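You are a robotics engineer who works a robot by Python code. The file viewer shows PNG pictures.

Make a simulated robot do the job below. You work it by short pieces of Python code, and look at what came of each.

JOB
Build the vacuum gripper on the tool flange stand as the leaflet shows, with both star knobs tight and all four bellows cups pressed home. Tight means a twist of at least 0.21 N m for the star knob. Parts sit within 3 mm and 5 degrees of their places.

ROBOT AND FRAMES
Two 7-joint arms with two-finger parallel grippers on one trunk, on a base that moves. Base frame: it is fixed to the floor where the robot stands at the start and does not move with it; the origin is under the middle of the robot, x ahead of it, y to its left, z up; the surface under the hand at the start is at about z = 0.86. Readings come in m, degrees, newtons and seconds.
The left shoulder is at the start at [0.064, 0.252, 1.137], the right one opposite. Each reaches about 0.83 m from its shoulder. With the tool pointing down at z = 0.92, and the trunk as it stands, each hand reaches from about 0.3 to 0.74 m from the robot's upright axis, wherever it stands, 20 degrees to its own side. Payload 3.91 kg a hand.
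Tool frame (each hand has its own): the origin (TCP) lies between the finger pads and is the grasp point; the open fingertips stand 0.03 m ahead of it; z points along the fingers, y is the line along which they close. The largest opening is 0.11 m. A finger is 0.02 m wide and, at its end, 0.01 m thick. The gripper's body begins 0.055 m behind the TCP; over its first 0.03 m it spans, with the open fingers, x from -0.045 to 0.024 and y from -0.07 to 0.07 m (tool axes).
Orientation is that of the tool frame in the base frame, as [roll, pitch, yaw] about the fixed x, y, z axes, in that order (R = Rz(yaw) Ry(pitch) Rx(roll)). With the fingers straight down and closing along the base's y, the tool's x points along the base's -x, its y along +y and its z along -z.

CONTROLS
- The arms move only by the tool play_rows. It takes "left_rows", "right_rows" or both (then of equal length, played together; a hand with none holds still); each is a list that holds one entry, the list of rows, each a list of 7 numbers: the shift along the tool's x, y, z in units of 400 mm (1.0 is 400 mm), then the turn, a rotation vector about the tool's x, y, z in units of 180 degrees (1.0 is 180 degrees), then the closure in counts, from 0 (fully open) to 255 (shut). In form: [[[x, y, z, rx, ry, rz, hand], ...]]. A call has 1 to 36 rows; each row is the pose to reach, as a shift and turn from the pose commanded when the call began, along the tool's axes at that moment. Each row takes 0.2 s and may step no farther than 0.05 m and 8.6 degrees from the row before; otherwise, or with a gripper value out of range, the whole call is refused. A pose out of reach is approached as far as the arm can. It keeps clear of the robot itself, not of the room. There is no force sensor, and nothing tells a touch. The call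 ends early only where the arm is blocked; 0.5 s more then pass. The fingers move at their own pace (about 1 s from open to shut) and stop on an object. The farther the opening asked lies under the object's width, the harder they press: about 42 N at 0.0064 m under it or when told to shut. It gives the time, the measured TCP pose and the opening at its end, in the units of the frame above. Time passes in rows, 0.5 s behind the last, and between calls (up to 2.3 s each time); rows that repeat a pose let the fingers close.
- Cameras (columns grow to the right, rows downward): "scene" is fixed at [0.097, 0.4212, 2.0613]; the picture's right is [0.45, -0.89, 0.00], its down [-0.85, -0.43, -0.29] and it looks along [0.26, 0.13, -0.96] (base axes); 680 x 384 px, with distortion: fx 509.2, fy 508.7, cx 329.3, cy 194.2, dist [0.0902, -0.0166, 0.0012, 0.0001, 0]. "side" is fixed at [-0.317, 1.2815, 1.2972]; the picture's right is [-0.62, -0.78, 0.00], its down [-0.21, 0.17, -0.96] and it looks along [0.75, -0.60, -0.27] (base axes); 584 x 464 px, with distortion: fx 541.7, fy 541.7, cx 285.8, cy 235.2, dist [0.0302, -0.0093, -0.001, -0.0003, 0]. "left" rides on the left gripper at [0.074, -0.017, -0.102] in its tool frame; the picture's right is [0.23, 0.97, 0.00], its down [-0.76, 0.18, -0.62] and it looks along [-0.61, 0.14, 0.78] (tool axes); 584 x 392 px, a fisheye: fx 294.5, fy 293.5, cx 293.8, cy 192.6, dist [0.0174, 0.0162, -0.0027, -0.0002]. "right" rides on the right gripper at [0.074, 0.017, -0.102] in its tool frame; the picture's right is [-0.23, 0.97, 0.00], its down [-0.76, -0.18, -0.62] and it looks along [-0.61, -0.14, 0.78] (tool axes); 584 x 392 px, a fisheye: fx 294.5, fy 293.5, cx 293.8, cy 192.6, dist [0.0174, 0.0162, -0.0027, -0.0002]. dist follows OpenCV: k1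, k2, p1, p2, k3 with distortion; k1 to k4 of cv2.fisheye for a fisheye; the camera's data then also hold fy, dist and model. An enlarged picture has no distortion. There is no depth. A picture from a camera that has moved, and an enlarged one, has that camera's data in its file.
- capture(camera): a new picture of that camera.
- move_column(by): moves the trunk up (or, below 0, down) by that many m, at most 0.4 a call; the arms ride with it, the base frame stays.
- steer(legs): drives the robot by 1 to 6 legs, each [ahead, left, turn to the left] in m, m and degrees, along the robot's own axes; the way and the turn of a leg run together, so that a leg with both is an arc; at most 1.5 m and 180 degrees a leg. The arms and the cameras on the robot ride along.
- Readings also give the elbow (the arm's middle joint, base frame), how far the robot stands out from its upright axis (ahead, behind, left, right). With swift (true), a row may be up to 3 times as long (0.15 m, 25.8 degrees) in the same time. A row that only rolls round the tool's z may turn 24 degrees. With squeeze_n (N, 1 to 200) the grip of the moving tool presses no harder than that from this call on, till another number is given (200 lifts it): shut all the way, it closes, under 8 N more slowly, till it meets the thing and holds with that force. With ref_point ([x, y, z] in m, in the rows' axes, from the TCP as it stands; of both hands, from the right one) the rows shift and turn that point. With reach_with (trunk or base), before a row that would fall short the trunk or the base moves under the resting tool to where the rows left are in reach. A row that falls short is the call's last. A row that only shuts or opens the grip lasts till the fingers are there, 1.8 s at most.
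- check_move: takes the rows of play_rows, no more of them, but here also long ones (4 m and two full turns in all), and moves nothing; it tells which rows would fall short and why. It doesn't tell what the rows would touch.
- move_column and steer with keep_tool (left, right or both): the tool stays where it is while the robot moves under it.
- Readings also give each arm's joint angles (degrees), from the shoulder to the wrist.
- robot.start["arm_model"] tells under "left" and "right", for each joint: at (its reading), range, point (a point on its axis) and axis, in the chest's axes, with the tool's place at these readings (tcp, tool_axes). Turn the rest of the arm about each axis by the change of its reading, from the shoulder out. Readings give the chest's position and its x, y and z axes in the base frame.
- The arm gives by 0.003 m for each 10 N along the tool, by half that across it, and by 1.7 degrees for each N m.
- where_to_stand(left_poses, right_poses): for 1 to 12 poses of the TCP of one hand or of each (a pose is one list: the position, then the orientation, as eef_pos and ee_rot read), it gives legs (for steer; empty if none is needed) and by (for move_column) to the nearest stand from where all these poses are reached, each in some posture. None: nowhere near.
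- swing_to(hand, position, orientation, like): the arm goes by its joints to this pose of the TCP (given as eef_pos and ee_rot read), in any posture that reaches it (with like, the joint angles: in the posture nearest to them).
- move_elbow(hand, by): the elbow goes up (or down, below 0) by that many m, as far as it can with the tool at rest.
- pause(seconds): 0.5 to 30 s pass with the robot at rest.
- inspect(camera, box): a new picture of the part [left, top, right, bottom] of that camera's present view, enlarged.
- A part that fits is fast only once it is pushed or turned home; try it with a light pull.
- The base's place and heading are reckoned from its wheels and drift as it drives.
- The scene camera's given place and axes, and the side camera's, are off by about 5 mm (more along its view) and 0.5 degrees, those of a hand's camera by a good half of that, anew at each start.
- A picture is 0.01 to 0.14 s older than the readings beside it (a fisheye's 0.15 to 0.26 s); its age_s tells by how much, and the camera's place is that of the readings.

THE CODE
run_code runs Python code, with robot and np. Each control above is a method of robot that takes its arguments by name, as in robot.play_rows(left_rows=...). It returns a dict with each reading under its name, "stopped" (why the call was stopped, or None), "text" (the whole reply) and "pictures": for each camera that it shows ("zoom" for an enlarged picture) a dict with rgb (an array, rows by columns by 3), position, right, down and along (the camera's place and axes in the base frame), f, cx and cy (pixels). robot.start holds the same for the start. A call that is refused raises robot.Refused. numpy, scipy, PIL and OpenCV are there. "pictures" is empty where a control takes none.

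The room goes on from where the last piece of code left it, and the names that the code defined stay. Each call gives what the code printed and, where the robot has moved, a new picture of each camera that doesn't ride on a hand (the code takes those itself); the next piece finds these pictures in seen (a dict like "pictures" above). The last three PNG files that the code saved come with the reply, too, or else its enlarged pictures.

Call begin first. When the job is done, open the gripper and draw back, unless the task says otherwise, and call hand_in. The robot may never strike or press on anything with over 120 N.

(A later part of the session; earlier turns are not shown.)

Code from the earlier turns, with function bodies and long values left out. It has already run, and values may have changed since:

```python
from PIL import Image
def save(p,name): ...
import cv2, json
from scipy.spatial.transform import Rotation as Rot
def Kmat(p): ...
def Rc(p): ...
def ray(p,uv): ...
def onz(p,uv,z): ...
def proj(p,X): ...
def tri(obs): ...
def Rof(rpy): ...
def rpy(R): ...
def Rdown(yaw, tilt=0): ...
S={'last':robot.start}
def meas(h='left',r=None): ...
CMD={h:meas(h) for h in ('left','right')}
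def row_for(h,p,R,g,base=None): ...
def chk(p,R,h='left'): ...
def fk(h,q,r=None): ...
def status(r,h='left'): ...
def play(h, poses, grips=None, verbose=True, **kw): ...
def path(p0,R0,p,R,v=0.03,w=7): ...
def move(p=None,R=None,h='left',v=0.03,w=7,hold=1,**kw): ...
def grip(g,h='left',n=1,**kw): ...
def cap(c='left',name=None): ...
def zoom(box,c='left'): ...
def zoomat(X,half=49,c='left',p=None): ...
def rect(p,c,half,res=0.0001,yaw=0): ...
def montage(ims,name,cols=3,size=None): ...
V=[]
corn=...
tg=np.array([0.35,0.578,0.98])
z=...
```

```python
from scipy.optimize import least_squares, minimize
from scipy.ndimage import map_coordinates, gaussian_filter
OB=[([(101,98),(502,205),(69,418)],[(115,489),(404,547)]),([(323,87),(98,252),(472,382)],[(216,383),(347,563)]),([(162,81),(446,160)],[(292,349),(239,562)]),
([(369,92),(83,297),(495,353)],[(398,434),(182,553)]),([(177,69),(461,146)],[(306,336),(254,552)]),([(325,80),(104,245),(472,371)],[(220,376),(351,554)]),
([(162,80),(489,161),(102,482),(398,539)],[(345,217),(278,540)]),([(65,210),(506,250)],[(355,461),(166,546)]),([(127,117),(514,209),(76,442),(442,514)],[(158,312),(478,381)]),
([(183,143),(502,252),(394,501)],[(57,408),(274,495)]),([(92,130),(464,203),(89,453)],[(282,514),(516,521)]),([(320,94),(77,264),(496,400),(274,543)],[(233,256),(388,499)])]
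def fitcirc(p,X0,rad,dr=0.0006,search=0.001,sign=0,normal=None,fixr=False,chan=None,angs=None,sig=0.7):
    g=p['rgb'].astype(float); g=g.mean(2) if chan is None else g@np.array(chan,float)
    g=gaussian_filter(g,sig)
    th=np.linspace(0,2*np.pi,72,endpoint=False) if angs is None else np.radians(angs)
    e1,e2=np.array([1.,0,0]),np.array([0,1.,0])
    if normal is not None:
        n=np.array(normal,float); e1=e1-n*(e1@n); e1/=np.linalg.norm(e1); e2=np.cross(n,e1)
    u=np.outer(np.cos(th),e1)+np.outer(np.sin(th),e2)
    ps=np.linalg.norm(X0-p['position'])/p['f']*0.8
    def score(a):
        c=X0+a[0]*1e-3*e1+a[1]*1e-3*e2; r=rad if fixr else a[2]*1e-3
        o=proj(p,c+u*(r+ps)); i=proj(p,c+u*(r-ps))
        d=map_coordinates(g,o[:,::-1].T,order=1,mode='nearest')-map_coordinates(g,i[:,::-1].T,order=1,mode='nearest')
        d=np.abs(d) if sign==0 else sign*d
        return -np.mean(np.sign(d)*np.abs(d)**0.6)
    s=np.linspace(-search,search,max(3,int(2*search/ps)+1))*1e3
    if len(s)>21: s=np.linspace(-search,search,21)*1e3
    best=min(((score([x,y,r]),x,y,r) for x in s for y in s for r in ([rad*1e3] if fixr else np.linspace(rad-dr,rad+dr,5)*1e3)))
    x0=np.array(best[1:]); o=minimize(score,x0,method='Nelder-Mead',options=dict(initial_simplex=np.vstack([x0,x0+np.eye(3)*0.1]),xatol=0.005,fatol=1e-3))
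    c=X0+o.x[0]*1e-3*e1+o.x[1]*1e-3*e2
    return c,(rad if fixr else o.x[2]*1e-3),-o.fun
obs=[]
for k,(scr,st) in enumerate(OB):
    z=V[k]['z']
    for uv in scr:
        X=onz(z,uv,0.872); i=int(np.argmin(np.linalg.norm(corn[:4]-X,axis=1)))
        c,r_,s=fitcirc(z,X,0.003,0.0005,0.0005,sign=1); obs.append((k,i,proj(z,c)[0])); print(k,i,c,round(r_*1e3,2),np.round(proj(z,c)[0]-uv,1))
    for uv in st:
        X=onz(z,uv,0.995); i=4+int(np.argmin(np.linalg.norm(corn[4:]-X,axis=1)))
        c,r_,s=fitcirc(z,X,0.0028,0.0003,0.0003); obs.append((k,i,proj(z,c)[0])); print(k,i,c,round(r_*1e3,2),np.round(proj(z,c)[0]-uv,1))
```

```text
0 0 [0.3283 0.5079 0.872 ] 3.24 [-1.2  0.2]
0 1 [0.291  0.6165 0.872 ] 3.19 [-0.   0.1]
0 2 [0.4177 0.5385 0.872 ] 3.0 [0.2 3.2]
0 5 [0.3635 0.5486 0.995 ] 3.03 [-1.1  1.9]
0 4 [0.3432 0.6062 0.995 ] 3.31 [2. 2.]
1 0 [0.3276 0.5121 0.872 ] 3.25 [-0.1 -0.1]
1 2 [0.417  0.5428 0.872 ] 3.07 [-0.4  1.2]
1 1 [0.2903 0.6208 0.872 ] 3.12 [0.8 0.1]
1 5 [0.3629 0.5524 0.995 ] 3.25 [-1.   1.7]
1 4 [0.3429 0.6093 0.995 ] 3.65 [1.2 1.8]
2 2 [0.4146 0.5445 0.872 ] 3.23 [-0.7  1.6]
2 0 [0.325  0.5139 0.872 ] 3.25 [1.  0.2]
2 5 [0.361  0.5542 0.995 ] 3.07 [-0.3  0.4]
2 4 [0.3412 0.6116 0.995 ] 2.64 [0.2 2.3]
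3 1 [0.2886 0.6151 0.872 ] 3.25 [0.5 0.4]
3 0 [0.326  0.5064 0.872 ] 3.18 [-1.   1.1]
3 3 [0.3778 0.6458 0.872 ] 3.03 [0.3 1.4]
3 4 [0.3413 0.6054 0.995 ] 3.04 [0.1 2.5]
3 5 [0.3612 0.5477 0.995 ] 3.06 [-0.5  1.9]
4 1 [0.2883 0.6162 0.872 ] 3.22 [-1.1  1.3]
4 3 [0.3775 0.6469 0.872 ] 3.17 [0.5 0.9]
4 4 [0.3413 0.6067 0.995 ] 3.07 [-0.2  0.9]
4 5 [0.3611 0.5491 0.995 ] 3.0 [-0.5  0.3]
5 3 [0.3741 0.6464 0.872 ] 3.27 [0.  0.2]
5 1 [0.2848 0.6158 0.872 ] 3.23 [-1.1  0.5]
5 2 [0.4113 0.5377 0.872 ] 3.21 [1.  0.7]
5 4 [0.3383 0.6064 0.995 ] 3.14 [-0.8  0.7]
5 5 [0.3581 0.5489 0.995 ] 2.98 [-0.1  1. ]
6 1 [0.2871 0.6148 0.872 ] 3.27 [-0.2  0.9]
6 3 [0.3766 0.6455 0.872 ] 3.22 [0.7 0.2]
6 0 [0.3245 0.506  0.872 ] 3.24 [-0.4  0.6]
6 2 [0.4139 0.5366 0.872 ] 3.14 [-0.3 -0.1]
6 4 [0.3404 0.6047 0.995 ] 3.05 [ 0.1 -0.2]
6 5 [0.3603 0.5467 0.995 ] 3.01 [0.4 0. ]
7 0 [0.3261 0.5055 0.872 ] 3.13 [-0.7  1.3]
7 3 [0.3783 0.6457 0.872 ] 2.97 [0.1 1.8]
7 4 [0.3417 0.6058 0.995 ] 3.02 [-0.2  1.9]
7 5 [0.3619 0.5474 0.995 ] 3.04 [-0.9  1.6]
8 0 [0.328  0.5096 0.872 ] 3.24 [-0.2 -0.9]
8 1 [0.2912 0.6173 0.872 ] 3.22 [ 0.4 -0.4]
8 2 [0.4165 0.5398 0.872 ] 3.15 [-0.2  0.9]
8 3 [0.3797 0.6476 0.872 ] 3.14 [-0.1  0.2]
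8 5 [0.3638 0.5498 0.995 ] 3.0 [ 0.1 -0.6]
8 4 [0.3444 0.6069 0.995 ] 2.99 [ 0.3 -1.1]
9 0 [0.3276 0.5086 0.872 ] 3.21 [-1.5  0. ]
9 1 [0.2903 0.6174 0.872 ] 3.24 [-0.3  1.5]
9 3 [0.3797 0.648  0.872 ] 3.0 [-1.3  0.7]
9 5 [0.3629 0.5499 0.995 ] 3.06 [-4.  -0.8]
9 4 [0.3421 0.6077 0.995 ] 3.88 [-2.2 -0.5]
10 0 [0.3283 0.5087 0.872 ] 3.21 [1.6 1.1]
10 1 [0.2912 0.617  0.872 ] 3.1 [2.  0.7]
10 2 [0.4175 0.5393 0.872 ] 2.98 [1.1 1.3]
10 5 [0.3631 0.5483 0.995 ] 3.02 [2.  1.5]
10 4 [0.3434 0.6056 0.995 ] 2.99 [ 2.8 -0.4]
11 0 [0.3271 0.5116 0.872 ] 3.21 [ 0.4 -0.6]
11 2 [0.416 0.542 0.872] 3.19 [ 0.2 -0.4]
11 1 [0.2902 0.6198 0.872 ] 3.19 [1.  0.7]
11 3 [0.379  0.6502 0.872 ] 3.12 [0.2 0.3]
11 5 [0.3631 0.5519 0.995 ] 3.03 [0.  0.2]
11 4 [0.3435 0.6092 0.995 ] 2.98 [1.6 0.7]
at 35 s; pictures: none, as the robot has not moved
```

```python
# nominal mount
Ms=[];ts=[]
for v in V:
    p,R=meas('left',v['r']); Ms.append(R.T@Rc(v['z'])); ts.append(R.T@(v['z']['position']-p))
print(np.array(ts)); M0=Rot.from_matrix(np.array(Ms)).mean().as_matrix(); t0=np.mean(ts,0); print(M0,t0)
print([np.round(np.degrees(Rot.from_matrix(M0.T@m).as_rotvec()),2) for m in Ms])
def corr(p,he,base=None):
    q=dict(p); R=Rot.from_matrix(Rc(p)).as_matrix(); pos=np.array(p['position'],float)
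    if base is not None: R=base[1]@M0; pos=base[0]+base[1]@t0
    Rt=R@M0.T
    q['position']=pos+Rt@he[:3]; R2=Rt@Rot.from_rotvec(he[3:6]).as_matrix()@M0
    q['right'],q['down'],q['along']=R2.T; return q
def BA(mode):
    def res(x):
        he=x[:6]; P=x[6:].reshape(-1,3); out=[]
        for k,i,uv in obs:
            q=corr(V[k]['z'],he,None if mode=='meas' else V[k]['cmd'])
            out+=list((proj(q,P[i])[0]-uv)*np.linalg.norm(P[i]-q['position'])/q['f']*1e3)
        return np.array(out)
    o=least_squares(res,np.r_[np.zeros(6),corn.ravel()],x_scale=0.001)
    print(mode,'rms mm',np.sqrt(np.mean(o.fun**2)),'he',o.x[:3]*1e3,np.degrees(o.x[3:6])); print(o.x[6:].reshape(-1,3)); return o
o1=BA('meas');o2=BA('cmd')
f=o1.fun.reshape(-1,2)
for k in range(12): print(k,np.round([f[j] for j,ob in enumerate(obs) if ob[0]==k],2).tolist())
```

```text
[[ 0.0718 -0.0181 -0.1009]
 [ 0.0718 -0.0175 -0.1014]
 [ 0.0733 -0.0179 -0.1024]
 [ 0.0737 -0.0164 -0.1016]
 [ 0.0756 -0.015  -0.1019]
 [ 0.0738 -0.0166 -0.101 ]
 [ 0.0745 -0.0167 -0.1028]
 [ 0.0718 -0.0165 -0.1033]
 [ 0.0727 -0.0168 -0.1009]
 [ 0.0717 -0.0172 -0.1014]
 [ 0.0722 -0.0171 -0.1012]
 [ 0.0728 -0.0182 -0.1015]]
[[ 0.2273 -0.7615 -0.607 ]
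 [ 0.9738  0.1777  0.1417]
 [-0.     -0.6233  0.782 ]] [ 0.073  -0.017  -0.1017]
[array([ 0.09,  0.03, -0.06]), array([-0.09,  0.06, -0.07]), array([-0.01, -0.11,  0.  ]), array([ 0.02, -0.02, -0.03]), array([-0.06,  0.05,  0.06]), array([-0.05,  0.01,  0.17]), array([0.03, 0.04, 0.01]), array([ 0.11, -0.1 , -0.03]), array([ 0.01, -0.05,  0.08]), array([-0.1 ,  0.03,  0.01]), array([ 0.  ,  0.13, -0.08]), array([ 0.03, -0.08, -0.06])]
meas rms mm 0.5873177624738275 he [1.1634 2.0691 5.2211] [-0.1967 -0.0702  0.559 ]
[[0.3244 0.5115 0.8746]
 [0.2894 0.6179 0.8732]
 [0.4117 0.5404 0.8755]
 [0.3772 0.647  0.8731]
 [0.3413 0.6076 0.9922]
 [0.3602 0.5506 0.9926]]
cmd rms mm 0.4005161967161182 he [ 3.4539  1.9352 -0.3198] [-0.2269  0.0685  1.0477]
[[0.3224 0.5092 0.8702]
 [0.287  0.6191 0.8704]
 [0.413  0.5382 0.8691]
 [0.3774 0.6483 0.8708]
 [0.3404 0.6075 0.9928]
 [0.3594 0.5489 0.9928]]
0 [[1.17, 0.43], [0.89, 0.31], [0.91, 0.63], [1.01, 0.41], [0.72, 0.42]]
1 [[0.15, -0.89], [-0.33, -0.51], [-0.4, -1.01], [-0.25, -0.64], [-0.26, -0.17]]
2 [[0.55, -0.77], [0.62, -0.96], [0.49, -1.22], [0.28, -1.07]]
3 [[0.57, 1.0], [0.32, 0.67], [0.23, 0.82], [0.41, 0.64], [0.5, 0.72]]
4 [[-2.15, 0.44], [-2.1, 0.58], [-1.79, 0.43], [-1.78, 0.61]]
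5 [[0.01, -1.03], [-0.34, -0.74], [-0.41, 0.25], [0.2, -0.38], [0.14, 0.01]]
6 [[0.3, 0.04], [-0.2, -0.0], [-0.02, -0.67], [-0.38, -0.46], [-0.14, -0.15], [-0.03, -0.68]]
7 [[0.19, 0.36], [0.05, -0.21], [0.19, -0.27], [0.31, -0.05]]
8 [[0.05, -0.41], [0.3, -0.01], [-0.06, 0.24], [0.27, 0.47], [-0.02, 0.02], [0.3, -0.01]]
9 [[-0.11, 0.08], [0.07, 0.26], [0.07, -0.02], [0.15, 0.48], [-0.23, 0.9]]
10 [[0.37, -0.04], [-0.39, -0.1], [0.32, 0.36], [0.21, 0.02], [-0.04, -0.29]]
11 [[0.1, 0.1], [-0.17, 0.25], [-0.3, 0.15], [-0.41, 0.28], [-0.09, 0.37], [-0.06, 0.24]]
at 35 s; pictures: none, as the robot has not moved
```

```python
def res3(x,sp=0.0004,sr=np.radians(0.08)):
    he=x[:6]; P=x[6:24].reshape(-1,3); D=x[24:].reshape(-1,6); out=[]
    qs=[corr(V[k]['z'],he,(V[k]['cmd'][0]+D[k,:3],Rot.from_rotvec(D[k,3:]).as_matrix()@V[k]['cmd'][1])) for k in range(len(V))]
    for k,i,uv in obs:
        q=qs[k]; out+=list((proj(q,P[i])[0]-uv)/0.7)
    return np.r_[out,(D[:,:3]/sp).ravel(),(D[:,3:]/sr).ravel()]
o3=least_squares(res3,np.r_[o2.x,np.zeros(72)],x_scale=0.001,loss='soft_l1')
print('px rms',np.sqrt(np.mean(o3.fun[:2*len(obs)]**2))*0.7)
print('he',o3.x[:3]*1e3,np.degrees(o3.x[3:6])); P=o3.x[6:24].reshape(-1,3); print(P)
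print('stud spacing',np.linalg.norm(P[4]-P[5]),'screws',np.linalg.norm(P[0]-P[1]),np.linalg.norm(P[2]-P[3]),np.linalg.norm(P[0]-P[2]),np.linalg.norm(P[1]-P[3]),'centres',P[:4].mean(0),P[4:].mean(0))
D=o3.x[24:].reshape(-1,6)
for k in range(12):
    pc,Rcm=V[k]['cmd']; pm,Rm=meas('left',V[k]['r']); Rp=Rc(V[k]['z'])@M0.T; pp=V[k]['z']['position']-Rp@t0
    print(k,np.round(D[k,:3]*1e3,2),np.round(np.degrees(D[k,3:]),2),'| read',np.round((pm-pc)*1e3,1),'| pic',np.round((pp-pc)*1e3,1),np.round(np.degrees(Rot.from_matrix(Rp@Rcm.T).as_rotvec()),2), '| fk',np.round((fk('left',V[k]['r']['left_joint angles'],V[k]['r'])[0]-pc)*1e3,1))
for i in range(3):
    r=robot.pause(seconds=0.5); S['last']=r; status(r); print(cap()['position'])
```

```text
px rms 0.343914264635898
he [ 4.521   1.0732 -1.5831] [-0.2255 -0.0401  0.6131]
[[0.3228 0.5086 0.8697]
 [0.2864 0.6189 0.8702]
 [0.4135 0.5385 0.8695]
 [0.377  0.6489 0.8701]
 [0.3401 0.6078 0.9929]
 [0.3596 0.5488 0.9929]]
stud spacing 0.06212237002052383 screws 0.11612389475827231 0.11632533630474744 0.09551242731189223 0.09545712548756047 centres [0.3499 0.5787 0.8699] [0.3499 0.5783 0.9929]
0 [ 0.76 -0.25 -0.18] [ 0.15 -0.04 -0.01] | read [ 0.  -0.4  1.5] | pic [ 1.3 -1.   0.6] [ 0.13 -0.18  0.07] | fk [ 0.4 -0.1  0.7]
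1 [-0.28  0.46  0.12] [ 0.04 -0.02 -0.  ] | read [-0.1  0.7  0.7] | pic [0.8 1.7 0.6] [-0.04 -0.07  0.09] | fk [-0.3  1.1  0.4]
2 [ 0.15 -0.13  0.24] [ 0.01 -0.02 -0.01] | read [0.4 1.5 1.1] | pic [1.6 1.7 1.9] [-0.1   0.09  0.02] | fk [0.3 1.  1.3]
3 [-0.09 -0.06  0.23] [-0.07  0.06  0.02] | read [-0.  -0.4  1.1] | pic [-0.5  0.4  0.9] [-0.25  0.03  0.12] | fk [-0.4  0.8  1.2]
4 [0.29 0.34 0.15] [ 0.04 -0.14 -0.03] | read [ 0.3 -0.3  0.4] | pic [1.5 2.8 0.7] [-0.13 -0.35 -0.02] | fk [0.2 0.9 0.5]
5 [-0.06 -0.31 -0.17] [-0.07  0.04 -0.01] | read [-0.8  0.4  0.4] | pic [-0.   0.9 -0.2] [-0.43 -0.15 -0.02] | fk [-0.2  0.3  0.4]
6 [-0.42  0.03  0.08] [ 0.02  0.03 -0.11] | read [-0.  -0.3  0.8] | pic [0.  0.9 2.3] [-0.17  0.   -0.16] | fk [ 0.3 -0.   0.9]
7 [-0.06  0.33 -0.01] [ 0.06  0.   -0.  ] | read [-0.8  1.  -1. ] | pic [-0.3  1.   0.7] [-0.06 -0.1  -0.04] | fk [ 0.2  0.5 -0.2]
8 [-0.24 -0.26 -0.11] [-0.   -0.    0.04] | read [ 1.   0.3 -0.4] | pic [ 0.9  0.4 -1.2] [-0.24  0.04 -0.  ] | fk [ 1.5 -0.2  0.5]
9 [ 0.33  0.31 -0.1 ] [-0.01  0.01  0.03] | read [-1.2  0.3 -0.2] | pic [ 0.2  0.6 -0.4] [-0.17 -0.25  0.14] | fk [-0.9  0.8 -0.4]
10 [-0.18 -0.15  0.17] [-0.05  0.    0.07] | read [ 0.2 -0.7  0.8] | pic [ 0.8 -0.1  0.3] [-0.06  0.04  0.24] | fk [0.5 0.6 0.1]
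11 [ 0.12 -0.1  -0.74] [-0.06  0.03  0.02] | read [ 0.1  1.2 -0.9] | pic [ 1.4  0.7 -1.2] [-0.28  0.13 -0.  ] | fk [ 0.4 -0.  -0.6]
t=35.0 pos [0.3486 0.5773 1.0793] err(mm) [-1.4 -0.7 -0.7] rot err [-0.14 -0.01 -0.1 ] gap 0.1098 q [42.1, 122.8, -23.0, 101.0, 120.6, -80.0, 47.1] stopped: None
[0.3165 0.5104 1.1815]
t=35.5 pos [0.3486 0.5773 1.0793] err(mm) [-1.4 -0.7 -0.7] rot err [-0.14 -0.01 -0.1 ] gap 0.1098 q [42.1, 122.8, -23.0, 101.0, 120.6, -80.0, 47.1] stopped: None
[0.3165 0.5103 1.1815]
t=36.0 pos [0.3486 0.5772 1.0793] err(mm) [-1.4 -0.8 -0.7] rot err [-0.21 -0.09 -0.1 ] gap 0.1098 q [42.1, 122.8, -23.0, 101.0, 120.6, -80.0, 47.1] stopped: None
[0.3165 0.5103 1.1815]
at 36 s; pictures: scene, side
```

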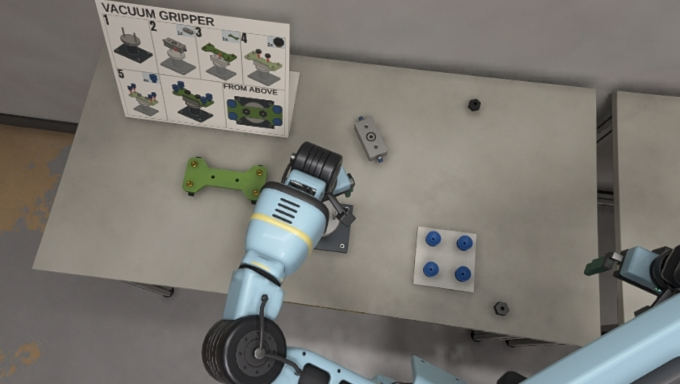

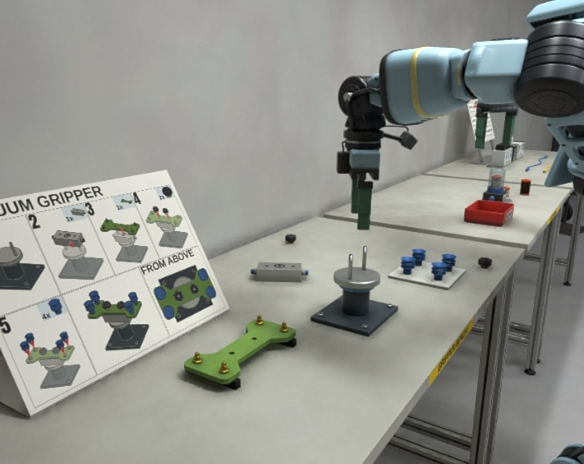

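```python
HE=o3.x[:6].copy(); STUD=P[4:].copy(); SCR=P[:4].copy(); SC=np.array([0.3499,0.5785]); SY=108.28
QV=[corr(V[k]['z'],HE,(V[k]['cmd'][0]+D[k,:3],Rot.from_rotvec(D[k,3:]).as_matrix()@V[k]['cmd'][1])) for k in range(12)]
# flange top: near edge of top face in several views
for k,uvs in [(6,[(298,152),(109,345),(486,345)]),(8,[(305,137),(116,320),(493,330)]),(7,[(262,230),(115,350),(420,360)]),(10,[(340,256),(181,400),(490,385)]),(1,[(290,247),(146,385),(435,385)])]:
    print(k,[[round(float(np.linalg.norm(onz(QV[k],uv,zz)[:2]-SC))*1e3,1) for uv in uvs] for zz in (0.935,0.94,0.945,0.95)])
def C(p,h='left'): return corr(p,HE,CMD[h])
def look(X,half=49):
    p=C(cap()); return C(zoomat(X,half,p=p))
def hdir(yaw): return np.array([np.cos(np.radians(yaw)),np.sin(np.radians(yaw)),0])
move([0.60,0.56,1.08],Rdown(49))
move([0.60,0.56,0.98],Rdown(49),hold=3)
b1=look(np.array([[0.602,0.562,0.89]])+np.outer([-1,1],hdir(49))*0.06,15); save(b1,'b1.png')
```

```text
6 [[44.8, 45.1, 46.2], [44.5, 44.5, 45.1], [44.1, 43.8, 44.1], [43.8, 43.2, 43.0]]
8 [[45.1, 45.2, 46.4], [44.4, 44.7, 45.3], [43.7, 44.1, 44.1], [43.1, 43.5, 42.9]]
7 [[39.9, 46.4, 43.9], [42.9, 45.0, 43.6], [46.0, 44.0, 43.7], [49.0, 43.4, 44.1]]
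10 [[42.1, 43.3, 48.5], [43.6, 44.5, 46.0], [45.1, 45.7, 43.8], [46.8, 47.1, 41.7]]
1 [[42.3, 45.7, 45.1], [43.6, 44.7, 44.4], [44.8, 43.9, 43.8], [46.1, 43.1, 43.3]]
t=38.6 pos [0.6005 0.5597 1.0808] err(mm) [ 0.5 -0.3  0.8] rot err [-0.22  0.06  0.1 ] gap 0.1098 q [-36.3, 141.6, 35.6, 30.2, 131.6, -91.8, 31.1] stopped: None
t=40.0 pos [0.6006 0.5604 0.9814] err(mm) [0.6 0.4 1.4] rot err [-0.22  0.06  0.1 ] gap 0.1098 q [-41.8, 137.1, 35.9, 41.2, 130.3, -78.9, 35.4] stopped: None
at 40 s; pictures: scene, side, b1.png
```

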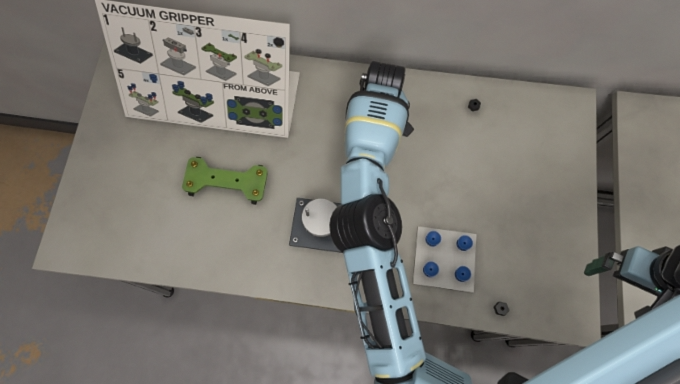

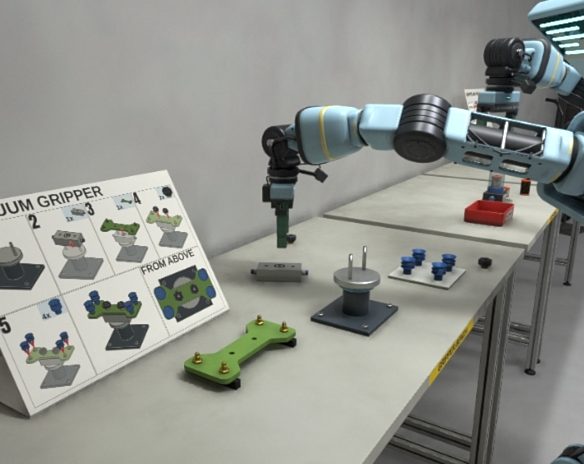

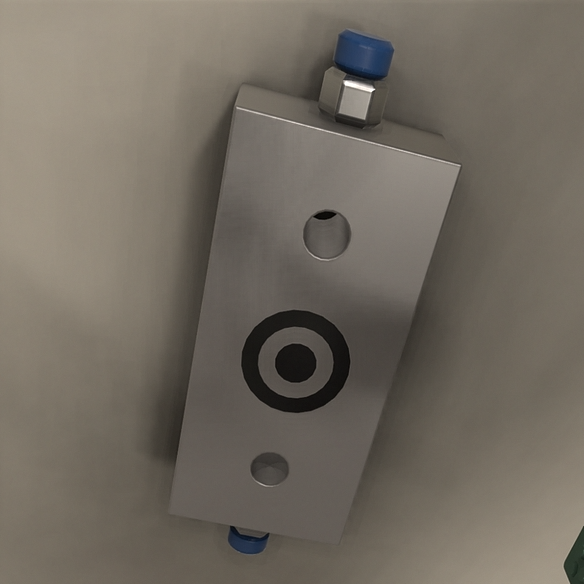

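```python
for zz in (0.885,0.888,0.89,0.892):
    h1,r1,_=fitcirc(b1,onz(b1,(327,234),zz),0.0048); h2,r2,_=fitcirc(b1,onz(b1,(269,469),zz),0.0048); c0,r0,_=fitcirc(b1,onz(b1,(295,361),zz),0.012,0.002)
    cs=[onz(b1,uv,zz) for uv in [(235,107),(462,165),(339,543),(169,515)]]
    print(zz,h1,h2,c0,np.array([r1,r2,r0])*1e3,np.linalg.norm(h1-h2),[round(np.linalg.norm(cs[i]-cs[(i+1)%4])*1e3,1) for i in range(4)])
move([0.57,0.525,0.96],Rdown(49),hold=3)
b2=look(np.array([[0.602,0.562,0.89]])+np.outer([-1,1],hdir(49))*0.06,15); save(b2,'b2.png')
```

```text
0.885 [0.5822 0.5453 0.885 ] [0.6243 0.5928 0.885 ] [0.6034 0.5692 0.885 ] [ 5.4227  5.2424 13.6502] 0.06340985966378046 [np.float64(50.1), np.float64(104.3), np.float64(49.8), np.float64(105.4)]
0.888 [0.5819 0.5445 0.888 ] [0.6234 0.5912 0.888 ] [0.6028 0.5681 0.888 ] [ 5.3418  5.1666 13.4416] 0.062448938959109974 [np.float64(49.3), np.float64(102.7), np.float64(49.1), np.float64(103.8)]
0.89 [0.5817 0.544  0.89  ] [0.6227 0.5902 0.89  ] [0.6024 0.5673 0.89  ] [ 5.2853  5.1104 13.3052] 0.06180893524987218 [np.float64(48.8), np.float64(101.6), np.float64(48.6), np.float64(102.7)]
0.892 [0.5815 0.5434 0.892 ] [0.6221 0.5892 0.892 ] [0.6019 0.5665 0.892 ] [ 5.2318  5.0578 13.168 ] 0.06117271625149661 [np.float64(48.3), np.float64(100.6), np.float64(48.1), np.float64(101.6)]
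t=41.1 pos [0.5701 0.5237 0.9603] err(mm) [ 0.1 -1.3  0.3] rot err [-0.15  0.13  0.2 ] gap 0.1098 q [-32.8, 131.1, 31.7, 63.9, 124.5, -70.9, 47.7] stopped: None
at 41 s; pictures: scene, side, b2.png
```

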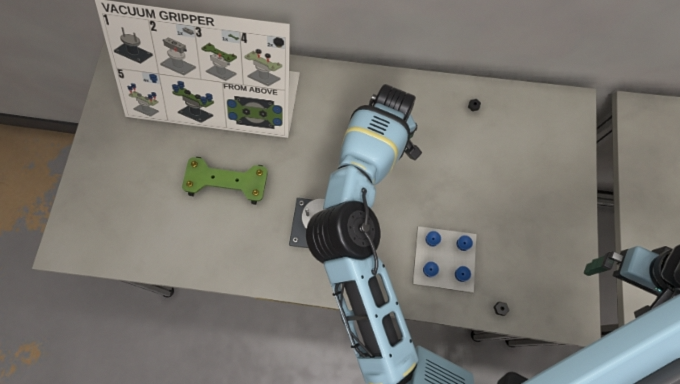

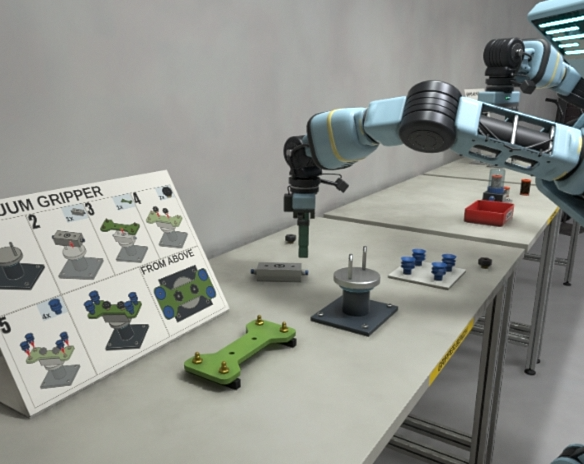

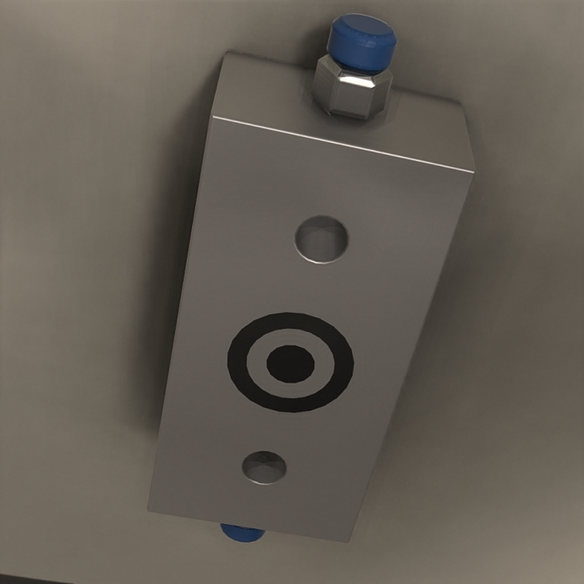

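```python
def trif(views,z0,rad,**kw):
    ob=[]
    for p,uv in views:
        c,r_,_=fitcirc(p,onz(p,uv,z0),rad,**kw); ob.append((p,proj(p,c)[0]))
    return tri(ob),r_
for a,b,rad in [((327,234),(321,239),0.0052),((269,469),(264,467),0.0052),((295,361),(290,362),0.0133)]:
    print(trif([(b1,a),(b2,b)],0.8895,rad))
print(tri([(b1,(235,107)),(b2,(213,117))]),tri([(b1,(462,165)),(b2,(475,172))]))
for zz in (0.856,0.858,0.86,0.862): print(zz,onz(b2,(225,51),zz),onz(b2,(462,101),zz))
p=C(cap()); pc,Rcm=CMD['left']
tips=np.array([[x,y,0.03] for y in (-0.055,0.055) for x in (-0.01,0.01)])
ims=[]
for s in (0,2):
    X=pc+tips[s:s+2]@Rcm.T; z=look(X,35); im=z['rgb'].copy()
    for uv in proj(z,np.vstack([X,pc+(tips[s:s+2]-[0,0,0.03])@Rcm.T])): cv2.circle(im,tuple(int(round(a)) for a in uv),3,(255,0,0),1)
    ims.append(im)
montage(ims,'m.png',2)
```

```text
((array([0.5811, 0.5412, 0.8991]), [0.0004, 0.0004]), np.float64(0.005187686806246438))
((array([0.62  , 0.585 , 0.8996]), [0.0004, 0.0004]), np.float64(0.005113854203646215))
((array([0.6006, 0.5632, 0.8996]), [0.0004, 0.0004]), np.float64(0.013479588853170951))
(array([0.5858, 0.5117, 0.8986]), [0.0003, 0.0003]) (array([0.5508, 0.5424, 0.8987]), [0.0003, 0.0003])
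0.856 [0.5901 0.5149 0.856 ] [0.5519 0.548  0.856 ]
0.858 [0.5895 0.5143 0.858 ] [0.5517 0.5471 0.858 ]
0.86 [0.589  0.5138 0.86  ] [0.5515 0.5462 0.86  ]
0.862 [0.5884 0.5132 0.862 ] [0.5513 0.5453 0.862 ]
at 41 s; pictures: m.png
```

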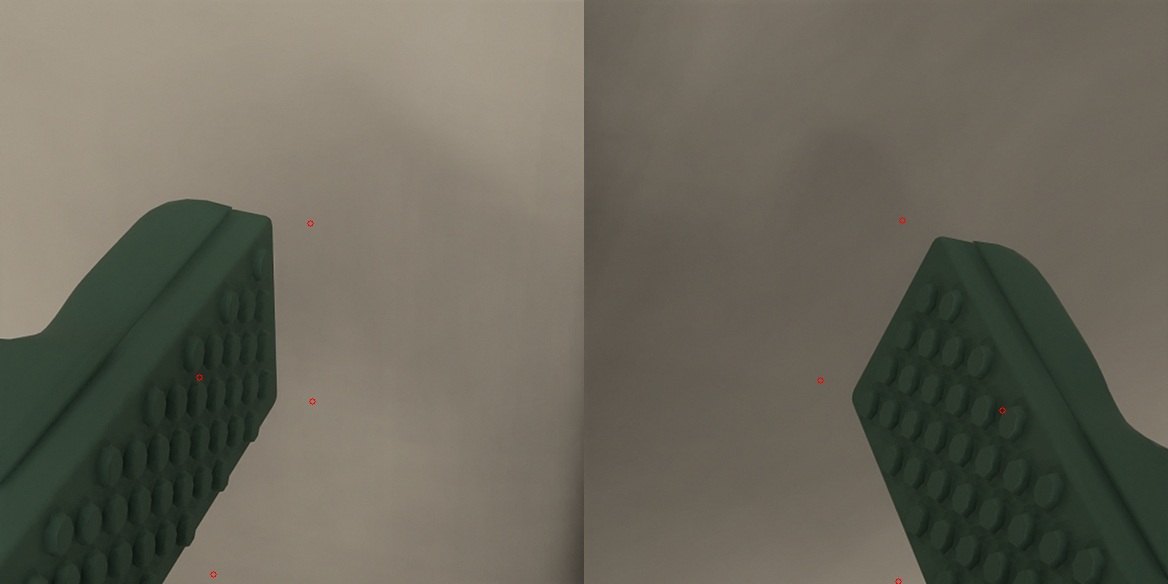

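```python
move([0.57,0.525,1.08],Rdown(49))
for pos,yaw in [([0.35,0.578,1.20],49),([0.29,0.66,1.08],19),([0.36,0.48,1.08],19),([0.25,0.545,1.06],19),([0.37,0.585,1.045],19),([0.385,0.47,1.07],108),([0.345,0.59,1.045],108)]:
    r=move(pos,Rdown(yaw),hold=4)
    p=C(cap()); z=zoomat(np.vstack([SCR,STUD]),12,p=p); V.append(dict(p=p,z=z,r=r,cmd=CMD['left']))
ims=[]
for v in V[12:]:
    q=corr(v['z'],HE,v['cmd']); im=q['rgb'].copy()
    for uv in proj(q,np.vstack([SCR,STUD])): cv2.circle(im,tuple(int(round(a)) for a in uv),2,(255,0,0),1)
    ims.append(im)
montage(ims,'m.png',3)
```

```text
t=42.5 pos [0.5689 0.5257 1.0832] err(mm) [-1.1  0.7  3.2] rot err [-0.22  0.06  0.  ] gap 0.1098 q [-22.8, 133.8, 33.3, 57.7, 125.9, -85.7, 45.3] stopped: None
t=45.3 pos [0.3495 0.576  1.2021] err(mm) [-0.5 -2.   2.1] rot err [-0.23  0.2   0.  ] gap 0.1098 q [39.7, 117.6, 2.1, 87.8, 117.5, -105.9, 48.1] stopped: None
t=47.3 pos [0.2905 0.66   1.0801] err(mm) [0.5 0.  0.1] rot err [-0.22  0.03  0.2 ] gap 0.1098 q [67.4, 115.5, -39.8, 92.6, 109.5, -92.6, 5.7] stopped: None
t=49.6 pos [0.3619 0.4789 1.0812] err(mm) [ 1.9 -1.1  1.2] rot err [-0.22  0.03  0.2 ] gap 0.1098 q [42.0, 105.4, -1.7, 114.3, 109.6, -96.1, 42.3] stopped: None
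t=51.5 pos [0.2497 0.5442 1.0608] err(mm) [-0.3 -0.8  0.8] rot err [-0.22  0.03  0.2 ] gap 0.1098 q [74.9, 126.8, -47.2, 121.6, 114.0, -83.5, 21.8] stopped: None
t=53.4 pos [0.3692 0.5861 1.0471] err(mm) [-0.8  1.1  2.1] rot err [-0.19 -0.07  0.2 ] gap 0.1098 q [54.5, 101.0, -20.0, 98.3, 101.1, -96.4, 23.7] stopped: None
t=56.9 pos [0.3857 0.4698 1.0702] err(mm) [ 0.7 -0.2  0.2] rot err [ 0.03  0.22 -0.1 ] gap 0.1098 q [27.5, 110.7, 5.7, 112.0, 111.6, -88.2, 130.6] stopped: None
t=58.8 pos [0.3445 0.5882 1.0469] err(mm) [-0.5 -1.8  1.9] rot err [ 0.03  0.22 -0.1 ] gap 0.1098 q [56.1, 110.3, -29.7, 102.1, 107.5, -87.8, 109.6] stopped: None
at 59 s; pictures: scene, side, m.png
```

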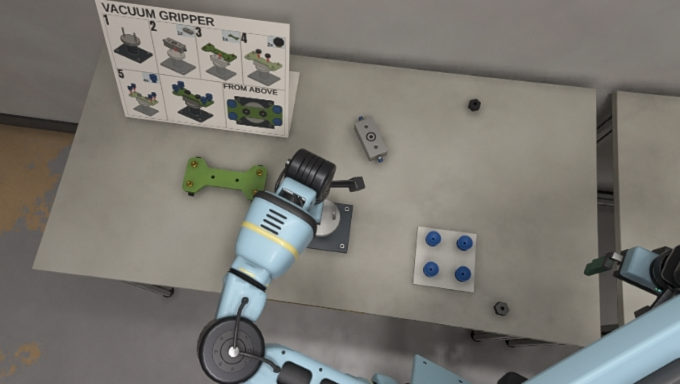

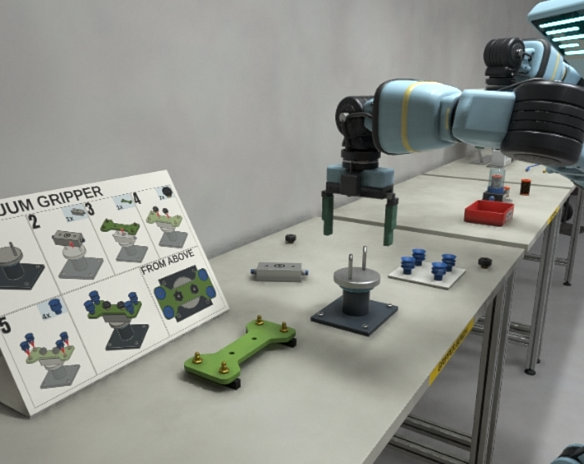

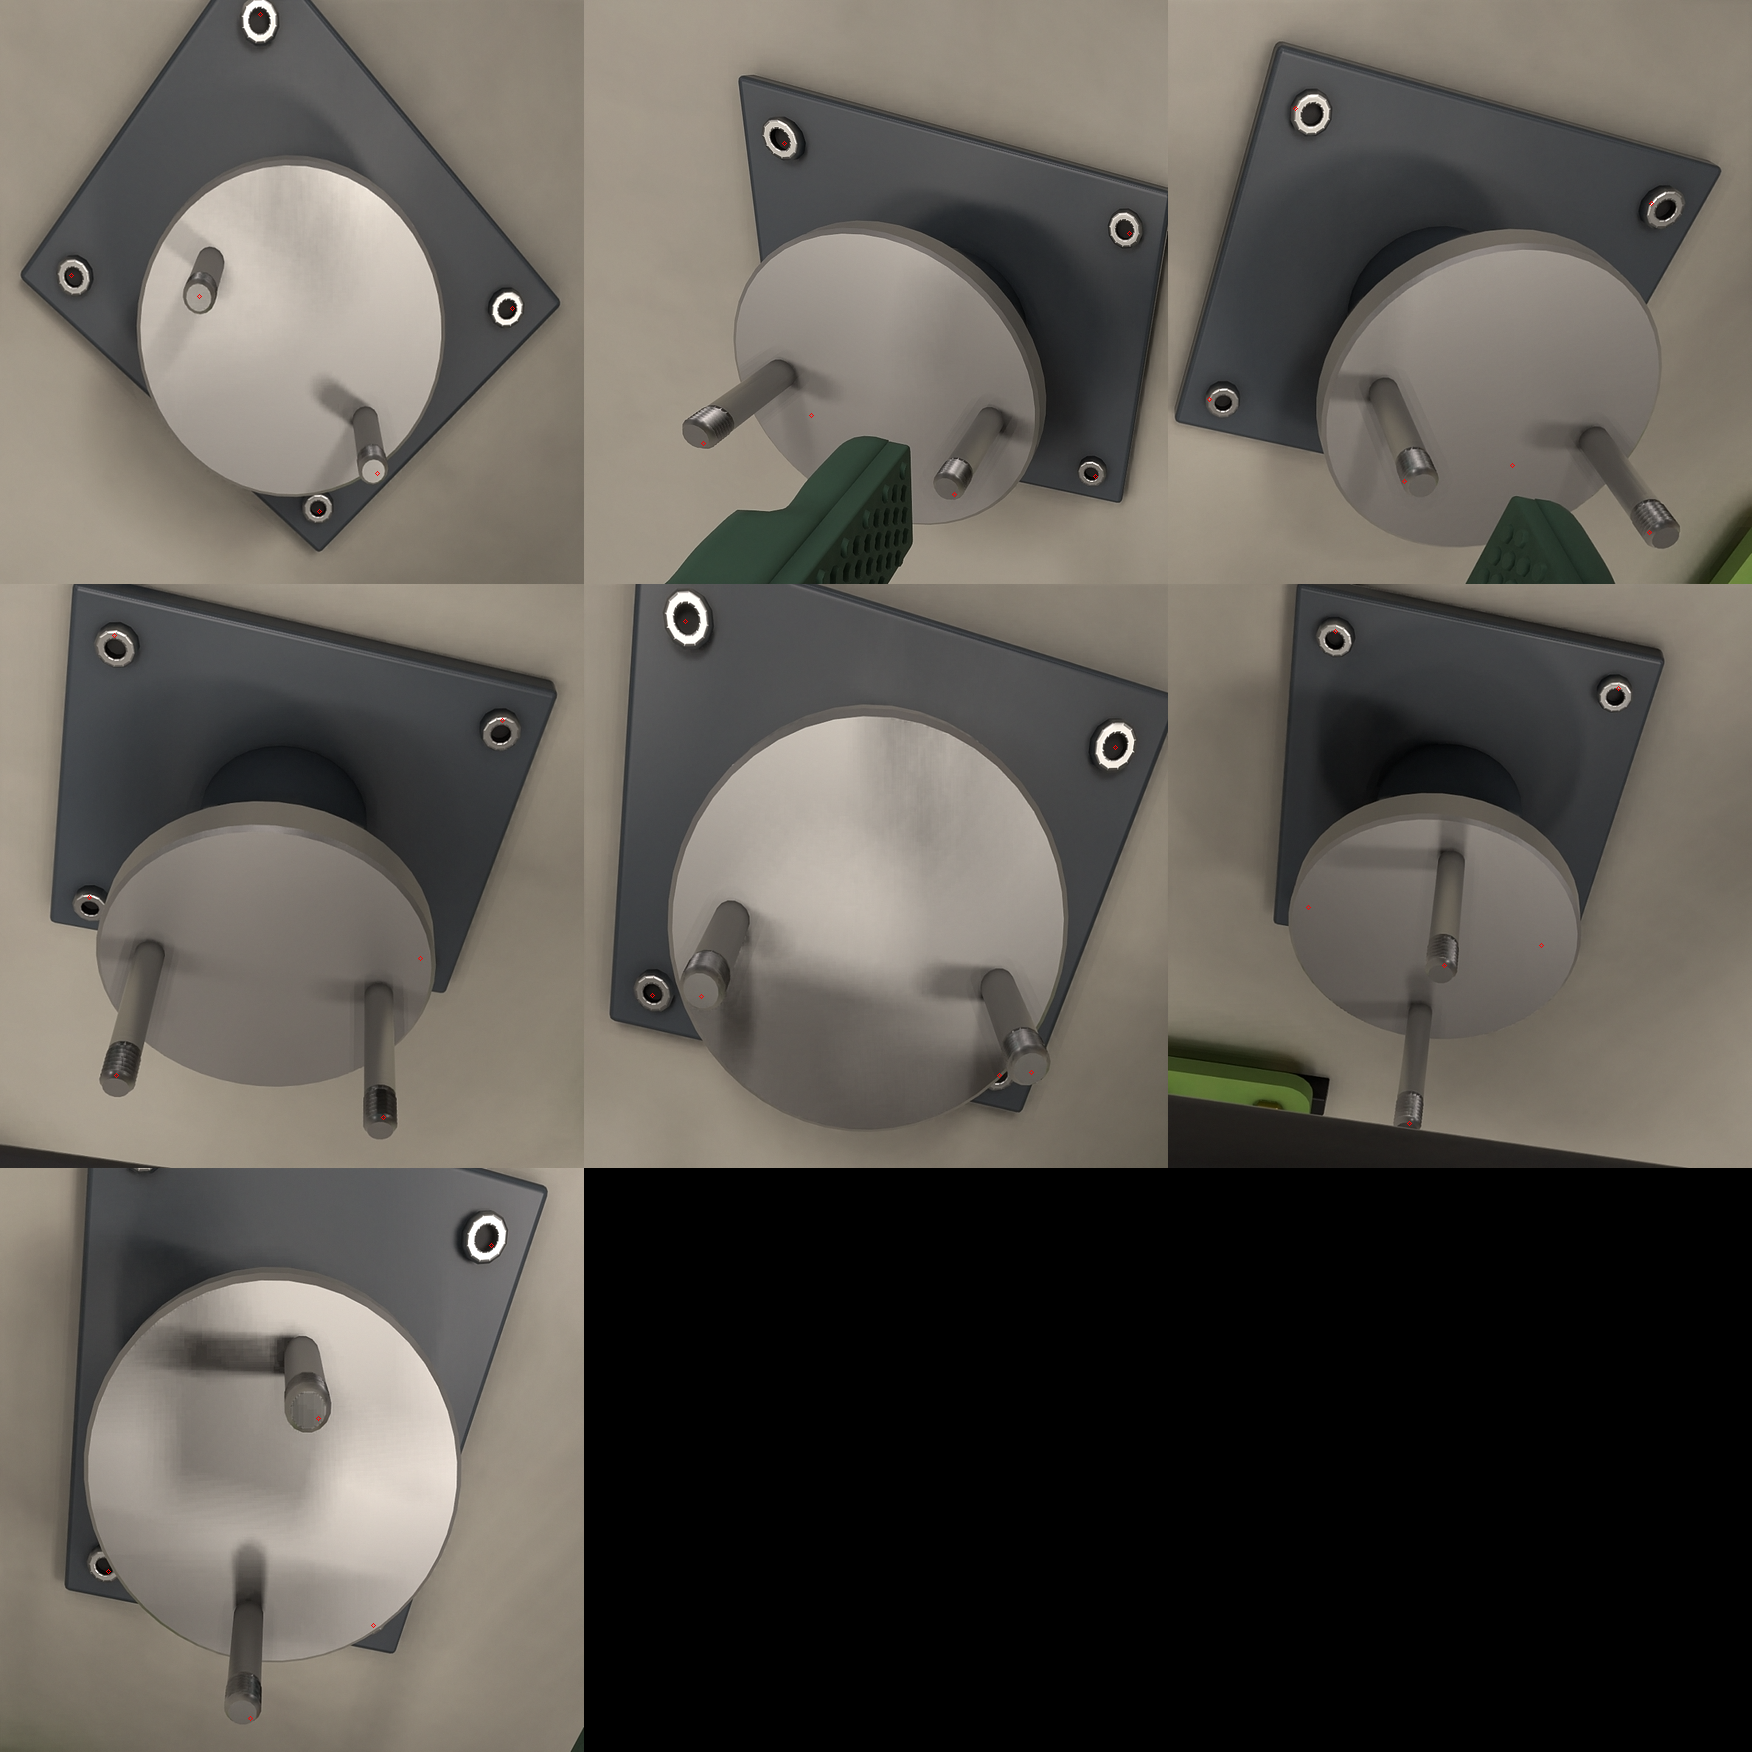

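```python
OB2=[([(259,20),(74,275),(507,308),(318,508)],[(199,298),(373,471)]),([(198,138),(541,229),(507,471)],[(114,434),(366,488)]),([(144,113),(496,207),(54,401)],[(254,483),(495,536)]),
([(116,64),(501,148),(90,322)],[(117,502),(380,544)]),([(103,34),(530,161),(69,408)],[(117,413),(446,488)]),([(167,54),(447,110)],[(273,389)]),([(485,69)],[(308,241),(240,543)])]
for kk,(scr,st) in enumerate(OB2):
    k=12+kk; z=corr(V[k]['z'],HE,V[k]['cmd'])
    for uv in scr:
        X=onz(z,uv,0.872); i=int(np.argmin(np.linalg.norm(SCR-X,axis=1)))
        c,r_,s=fitcirc(z,X,0.0032,0.0003,0.0005,sign=1); obs.append((k,i,proj(z,c)[0]))
    for uv in st:
        X=onz(z,uv,0.993); i=4+int(np.argmin(np.linalg.norm(STUD-X,axis=1)))
        c,r_,s=fitcirc(z,X,0.003,0.0003,0.0003,fixr=True); obs.append((k,i,proj(z,c)[0]))
n=len(V)
o3=least_squares(res3,np.r_[o3.x[:24],np.zeros(6*n)],x_scale=0.001,loss='soft_l1')
print('px rms',np.sqrt(np.mean(o3.fun[:2*len(obs)]**2))*0.7)
print('he',o3.x[:3]*1e3,np.degrees(o3.x[3:6]),'cam',t0+o3.x[:3]); P=o3.x[6:24].reshape(-1,3); print(P)
print('stud spacing',np.linalg.norm(P[4]-P[5]),'screws',np.linalg.norm(P[0]-P[1]),np.linalg.norm(P[2]-P[3]),np.linalg.norm(P[0]-P[2]),np.linalg.norm(P[1]-P[3]),'centres',P[:4].mean(0),P[4:].mean(0))
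D=o3.x[24:].reshape(-1,6)
for k in range(n):
    pc,Rcm=V[k]['cmd']; pm,Rm=meas('left',V[k]['r']); Rp=Rc(V[k]['z'])@M0.T; pp=V[k]['z']['position']-Rp@t0
    print(k,np.round(D[k,:3]*1e3,2),np.round(np.degrees(D[k,3:]),2),'| read',np.round((pm-pc)*1e3,1),'| pic',np.round((pp-pc)*1e3,1), '| fk',np.round((fk('left',V[k]['r']['left_joint angles'],V[k]['r'])[0]-pc)*1e3,1))
```

```text
px rms 0.7972401524300139
he [0.9464 1.8788 5.1266] [-0.1682 -0.0192  0.5884] cam [ 0.0739 -0.0151 -0.0966]
[[0.3239 0.5113 0.8736]
 [0.2888 0.6176 0.8742]
 [0.4113 0.5401 0.8735]
 [0.3761 0.6465 0.8741]
 [0.3406 0.6069 0.9925]
 [0.3594 0.55   0.9924]]
stud spacing 0.05987669312946841 screws 0.11186816746514107 0.11203485399605446 0.09200922406116918 0.09195454035658211 centres [0.35   0.5789 0.8739] [0.35   0.5785 0.9924]
0 [ 0.97 -0.19 -0.11] [ 0.21 -0.03 -0.02] | read [ 0.  -0.4  1.5] | pic [ 1.3 -1.   0.6] | fk [ 0.4 -0.1  0.7]
1 [-0.05  0.62  0.12] [ 0.07 -0.01 -0.01] | read [-0.1  0.7  0.7] | pic [0.8 1.7 0.6] | fk [-0.3  1.1  0.4]
2 [0.33 0.12 0.27] [ 0.03  0.01 -0.02] | read [0.4 1.5 1.1] | pic [1.6 1.7 1.9] | fk [0.3 1.  1.3]
3 [0.05 0.02 0.28] [-0.04  0.04  0.01] | read [-0.  -0.4  1.1] | pic [-0.5  0.4  0.9] | fk [-0.4  0.8  1.2]
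4 [0.33 0.41 0.13] [ 0.04 -0.17 -0.04] | read [ 0.3 -0.3  0.4] | pic [1.5 2.8 0.7] | fk [0.2 0.9 0.5]
5 [-0.06 -0.17 -0.23] [-0.08  0.02 -0.02] | read [-0.8  0.4  0.4] | pic [-0.   0.9 -0.2] | fk [-0.2  0.3  0.4]
6 [-0.4   0.25 -0.14] [ 0.02  0.01 -0.15] | read [-0.  -0.3  0.8] | pic [0.  0.9 2.3] | fk [ 0.3 -0.   0.9]
7 [ 0.06  0.37 -0.14] [ 0.1  -0.01 -0.01] | read [-0.8  1.  -1. ] | pic [-0.3  1.   0.7] | fk [ 0.2  0.5 -0.2]
8 [-0.15 -0.19 -0.33] [ 0.03 -0.01  0.02] | read [ 1.   0.3 -0.4] | pic [ 0.9  0.4 -1.2] | fk [ 1.5 -0.2  0.5]
9 [ 0.46  0.24 -0.38] [ 0.02 -0.01  0.02] | read [-1.2  0.3 -0.2] | pic [ 0.2  0.6 -0.4] | fk [-0.9  0.8 -0.4]
10 [-0.16  0.02 -0.21] [ 0.   -0.    0.05] | read [ 0.2 -0.7  0.8] | pic [ 0.8 -0.1  0.3] | fk [0.5 0.6 0.1]
11 [ 0.31  0.02 -1.05] [-0.03  0.05  0.  ] | read [ 0.1  1.2 -0.9] | pic [ 1.4  0.7 -1.2] | fk [ 0.4 -0.  -0.6]
12 [-1.17 -0.78  0.47] [-0.06  0.06 -0.04] | read [-0.5 -2.   2.1] | pic [-1.5 -2.1  1.9] | fk [-0.1 -0.8  3. ]
13 [ 1.43 -0.98  0.21] [-0.04 -0.02  0.06] | read [0.5 0.  0.1] | pic [ 1.6 -1.6  1.1] | fk [ 0.3 -0.6  0.6]
14 [ 0.24 -0.87 -0.02] [-0.12 -0.02  0.04] | read [ 1.9 -1.1  1.2] | pic [ 1.6 -1.6  2. ] | fk [ 1.1 -0.6  1. ]
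15 [-0.29 -0.19 -0.19] [-0.14  0.04  0.03] | read [-0.3 -0.8  0.8] | pic [-1.6 -1.4  2.3] | fk [-1.7 -0.9  1.4]
16 [-0.91  1.8   0.46] [-0.59  0.    0.06] | read [-0.8  1.1  2.1] | pic [ 0.2 -0.   2.5] | fk [-0.8  0.5  3.4]
17 [-0.08  0.19  0.09] [ 0.05 -0.02 -0.  ] | read [ 0.7 -0.2  0.2] | pic [0.5 0.1 1.2] | fk [0.4 1.1 1.3]
18 [-1.49 -0.4   0.36] [ 0.01  0.02 -0.02] | read [-0.5 -1.8  1.9] | pic [-0.4 -1.2  2.8] | fk [-1.9 -0.1  1.9]
at 59 s; pictures: none, as the robot has not moved
```

```python
f=o3.fun[:2*len(obs)].reshape(-1,2)*0.7
bad=[j for j in range(len(obs)) if np.linalg.norm(f[j])>1.8]; print([(obs[j][:2],np.round(f[j],1)) for j in bad])
obs=[o for j,o in enumerate(obs) if j not in bad]
for v in V:
    pc,Rcm=v['cmd']; pm,Rm=meas('left',v['r']); Rp=Rc(v['z'])@M0.T; pp=v['z']['position']-Rp@t0; pf,Rf,_=fk('left',v['r']['left_joint angles'],v['r'])
    v['src']={'cmd':(pc,Rcm),'read':(pm,Rm),'fk':(pf,Rot.from_matrix(Rf).as_matrix()),'pic':(pp,Rot.from_matrix(Rp).as_matrix())}
def blend(src,w):
    return sum(w[k]*src[k][0] for k in w), Rot.from_matrix([src[k][1] for k in w]).mean(weights=list(w.values())).as_matrix()
def res4(x,w,sp=0.0005,sr=np.radians(0.08)):
    he=x[:6]; P=x[6:24].reshape(-1,3); D=x[24:].reshape(-1,6); out=[]
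    qs=[corr(V[k]['z'],he,(BL[k][0]+D[k,:3],Rot.from_rotvec(D[k,3:]).as_matrix()@BL[k][1])) for k in range(len(V))]
    for k,i,uv in obs: out+=list((proj(qs[k],P[i])[0]-uv)/0.4)
    return np.r_[out,(D[:,:3]/sp).ravel(),(D[:,3:]/sr).ravel()]
SOL={}
for nm,w in [('cmd',{'cmd':1}),('fk',{'fk':1}),('read',{'read':1}),('pic',{'pic':1}),('mix',{'cmd':0.4,'fk':0.3,'read':0.3})]:
    BL=[blend(v['src'],w) for v in V]
    o=least_squares(res4,np.r_[o3.x[:24],np.zeros(6*n)],args=(w,),x_scale=0.001,max_nfev=15); SOL[nm]=o
    D=o.x[24:].reshape(-1,6); P=o.x[6:24].reshape(-1,3)
    print(nm,'cost',round(o.cost,1),'Dstd',D[:,:3].std(0)*1e3,np.degrees(D[:,3:].std(0)),'cam',t0+o.x[:3],np.degrees(o.x[3:6]),'sp',np.linalg.norm(P[4]-P[5]),P[4:].mean(0),P[:4].mean(0))
```

```text
[((13, 5), array([0.1, 7.2])), ((13, 4), array([-3.1, -0.8])), ((16, 5), array([0.7, 4.9])), ((16, 4), array([ 0.2, -2.2]))]
cmd cost 94.5 Dstd [0.6393 0.4392 0.5755] [0.0896 0.0577 0.0594] cam [ 0.0738 -0.0152 -0.0967] [-0.1799 -0.0278  0.5425] sp 0.05983878609192123 [0.35   0.5786 0.9925] [0.3501 0.579  0.874 ]
fk cost 65.2 Dstd [0.5969 0.4173 0.3985] [0.0347 0.0462 0.0475] cam [ 0.0745 -0.0154 -0.0962] [-0.1336 -0.0571  0.3284] sp 0.0601659230162916 [0.3499 0.5786 0.9922] [0.3499 0.5786 0.8736]
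read cost 76.4 Dstd [0.507  0.629  0.3997] [0.0526 0.0535 0.0433] cam [ 0.0742 -0.0154 -0.095 ] [-0.0883 -0.0325  0.2856] sp 0.06010265915622486 [0.35   0.5783 0.9909] [0.3499 0.5783 0.8724]
pic cost 91.2 Dstd [0.5661 0.6844 0.6878] [0.0362 0.0663 0.0389] cam [ 0.0737 -0.0149 -0.0955] [-0.1204 -0.0522  0.4064] sp 0.06001747585470745 [0.3506 0.5788 0.992 ] [0.3507 0.5788 0.8736]
mix cost 53.5 Dstd [0.5008 0.278  0.3093] [0.0475 0.038  0.0377] cam [ 0.0741 -0.0153 -0.096 ] [-0.1384 -0.0379  0.4009] sp 0.06001480317579374 [0.35   0.5785 0.9919] [0.35   0.5787 0.8734]
at 59 s; pictures: none, as the robot has not moved
```

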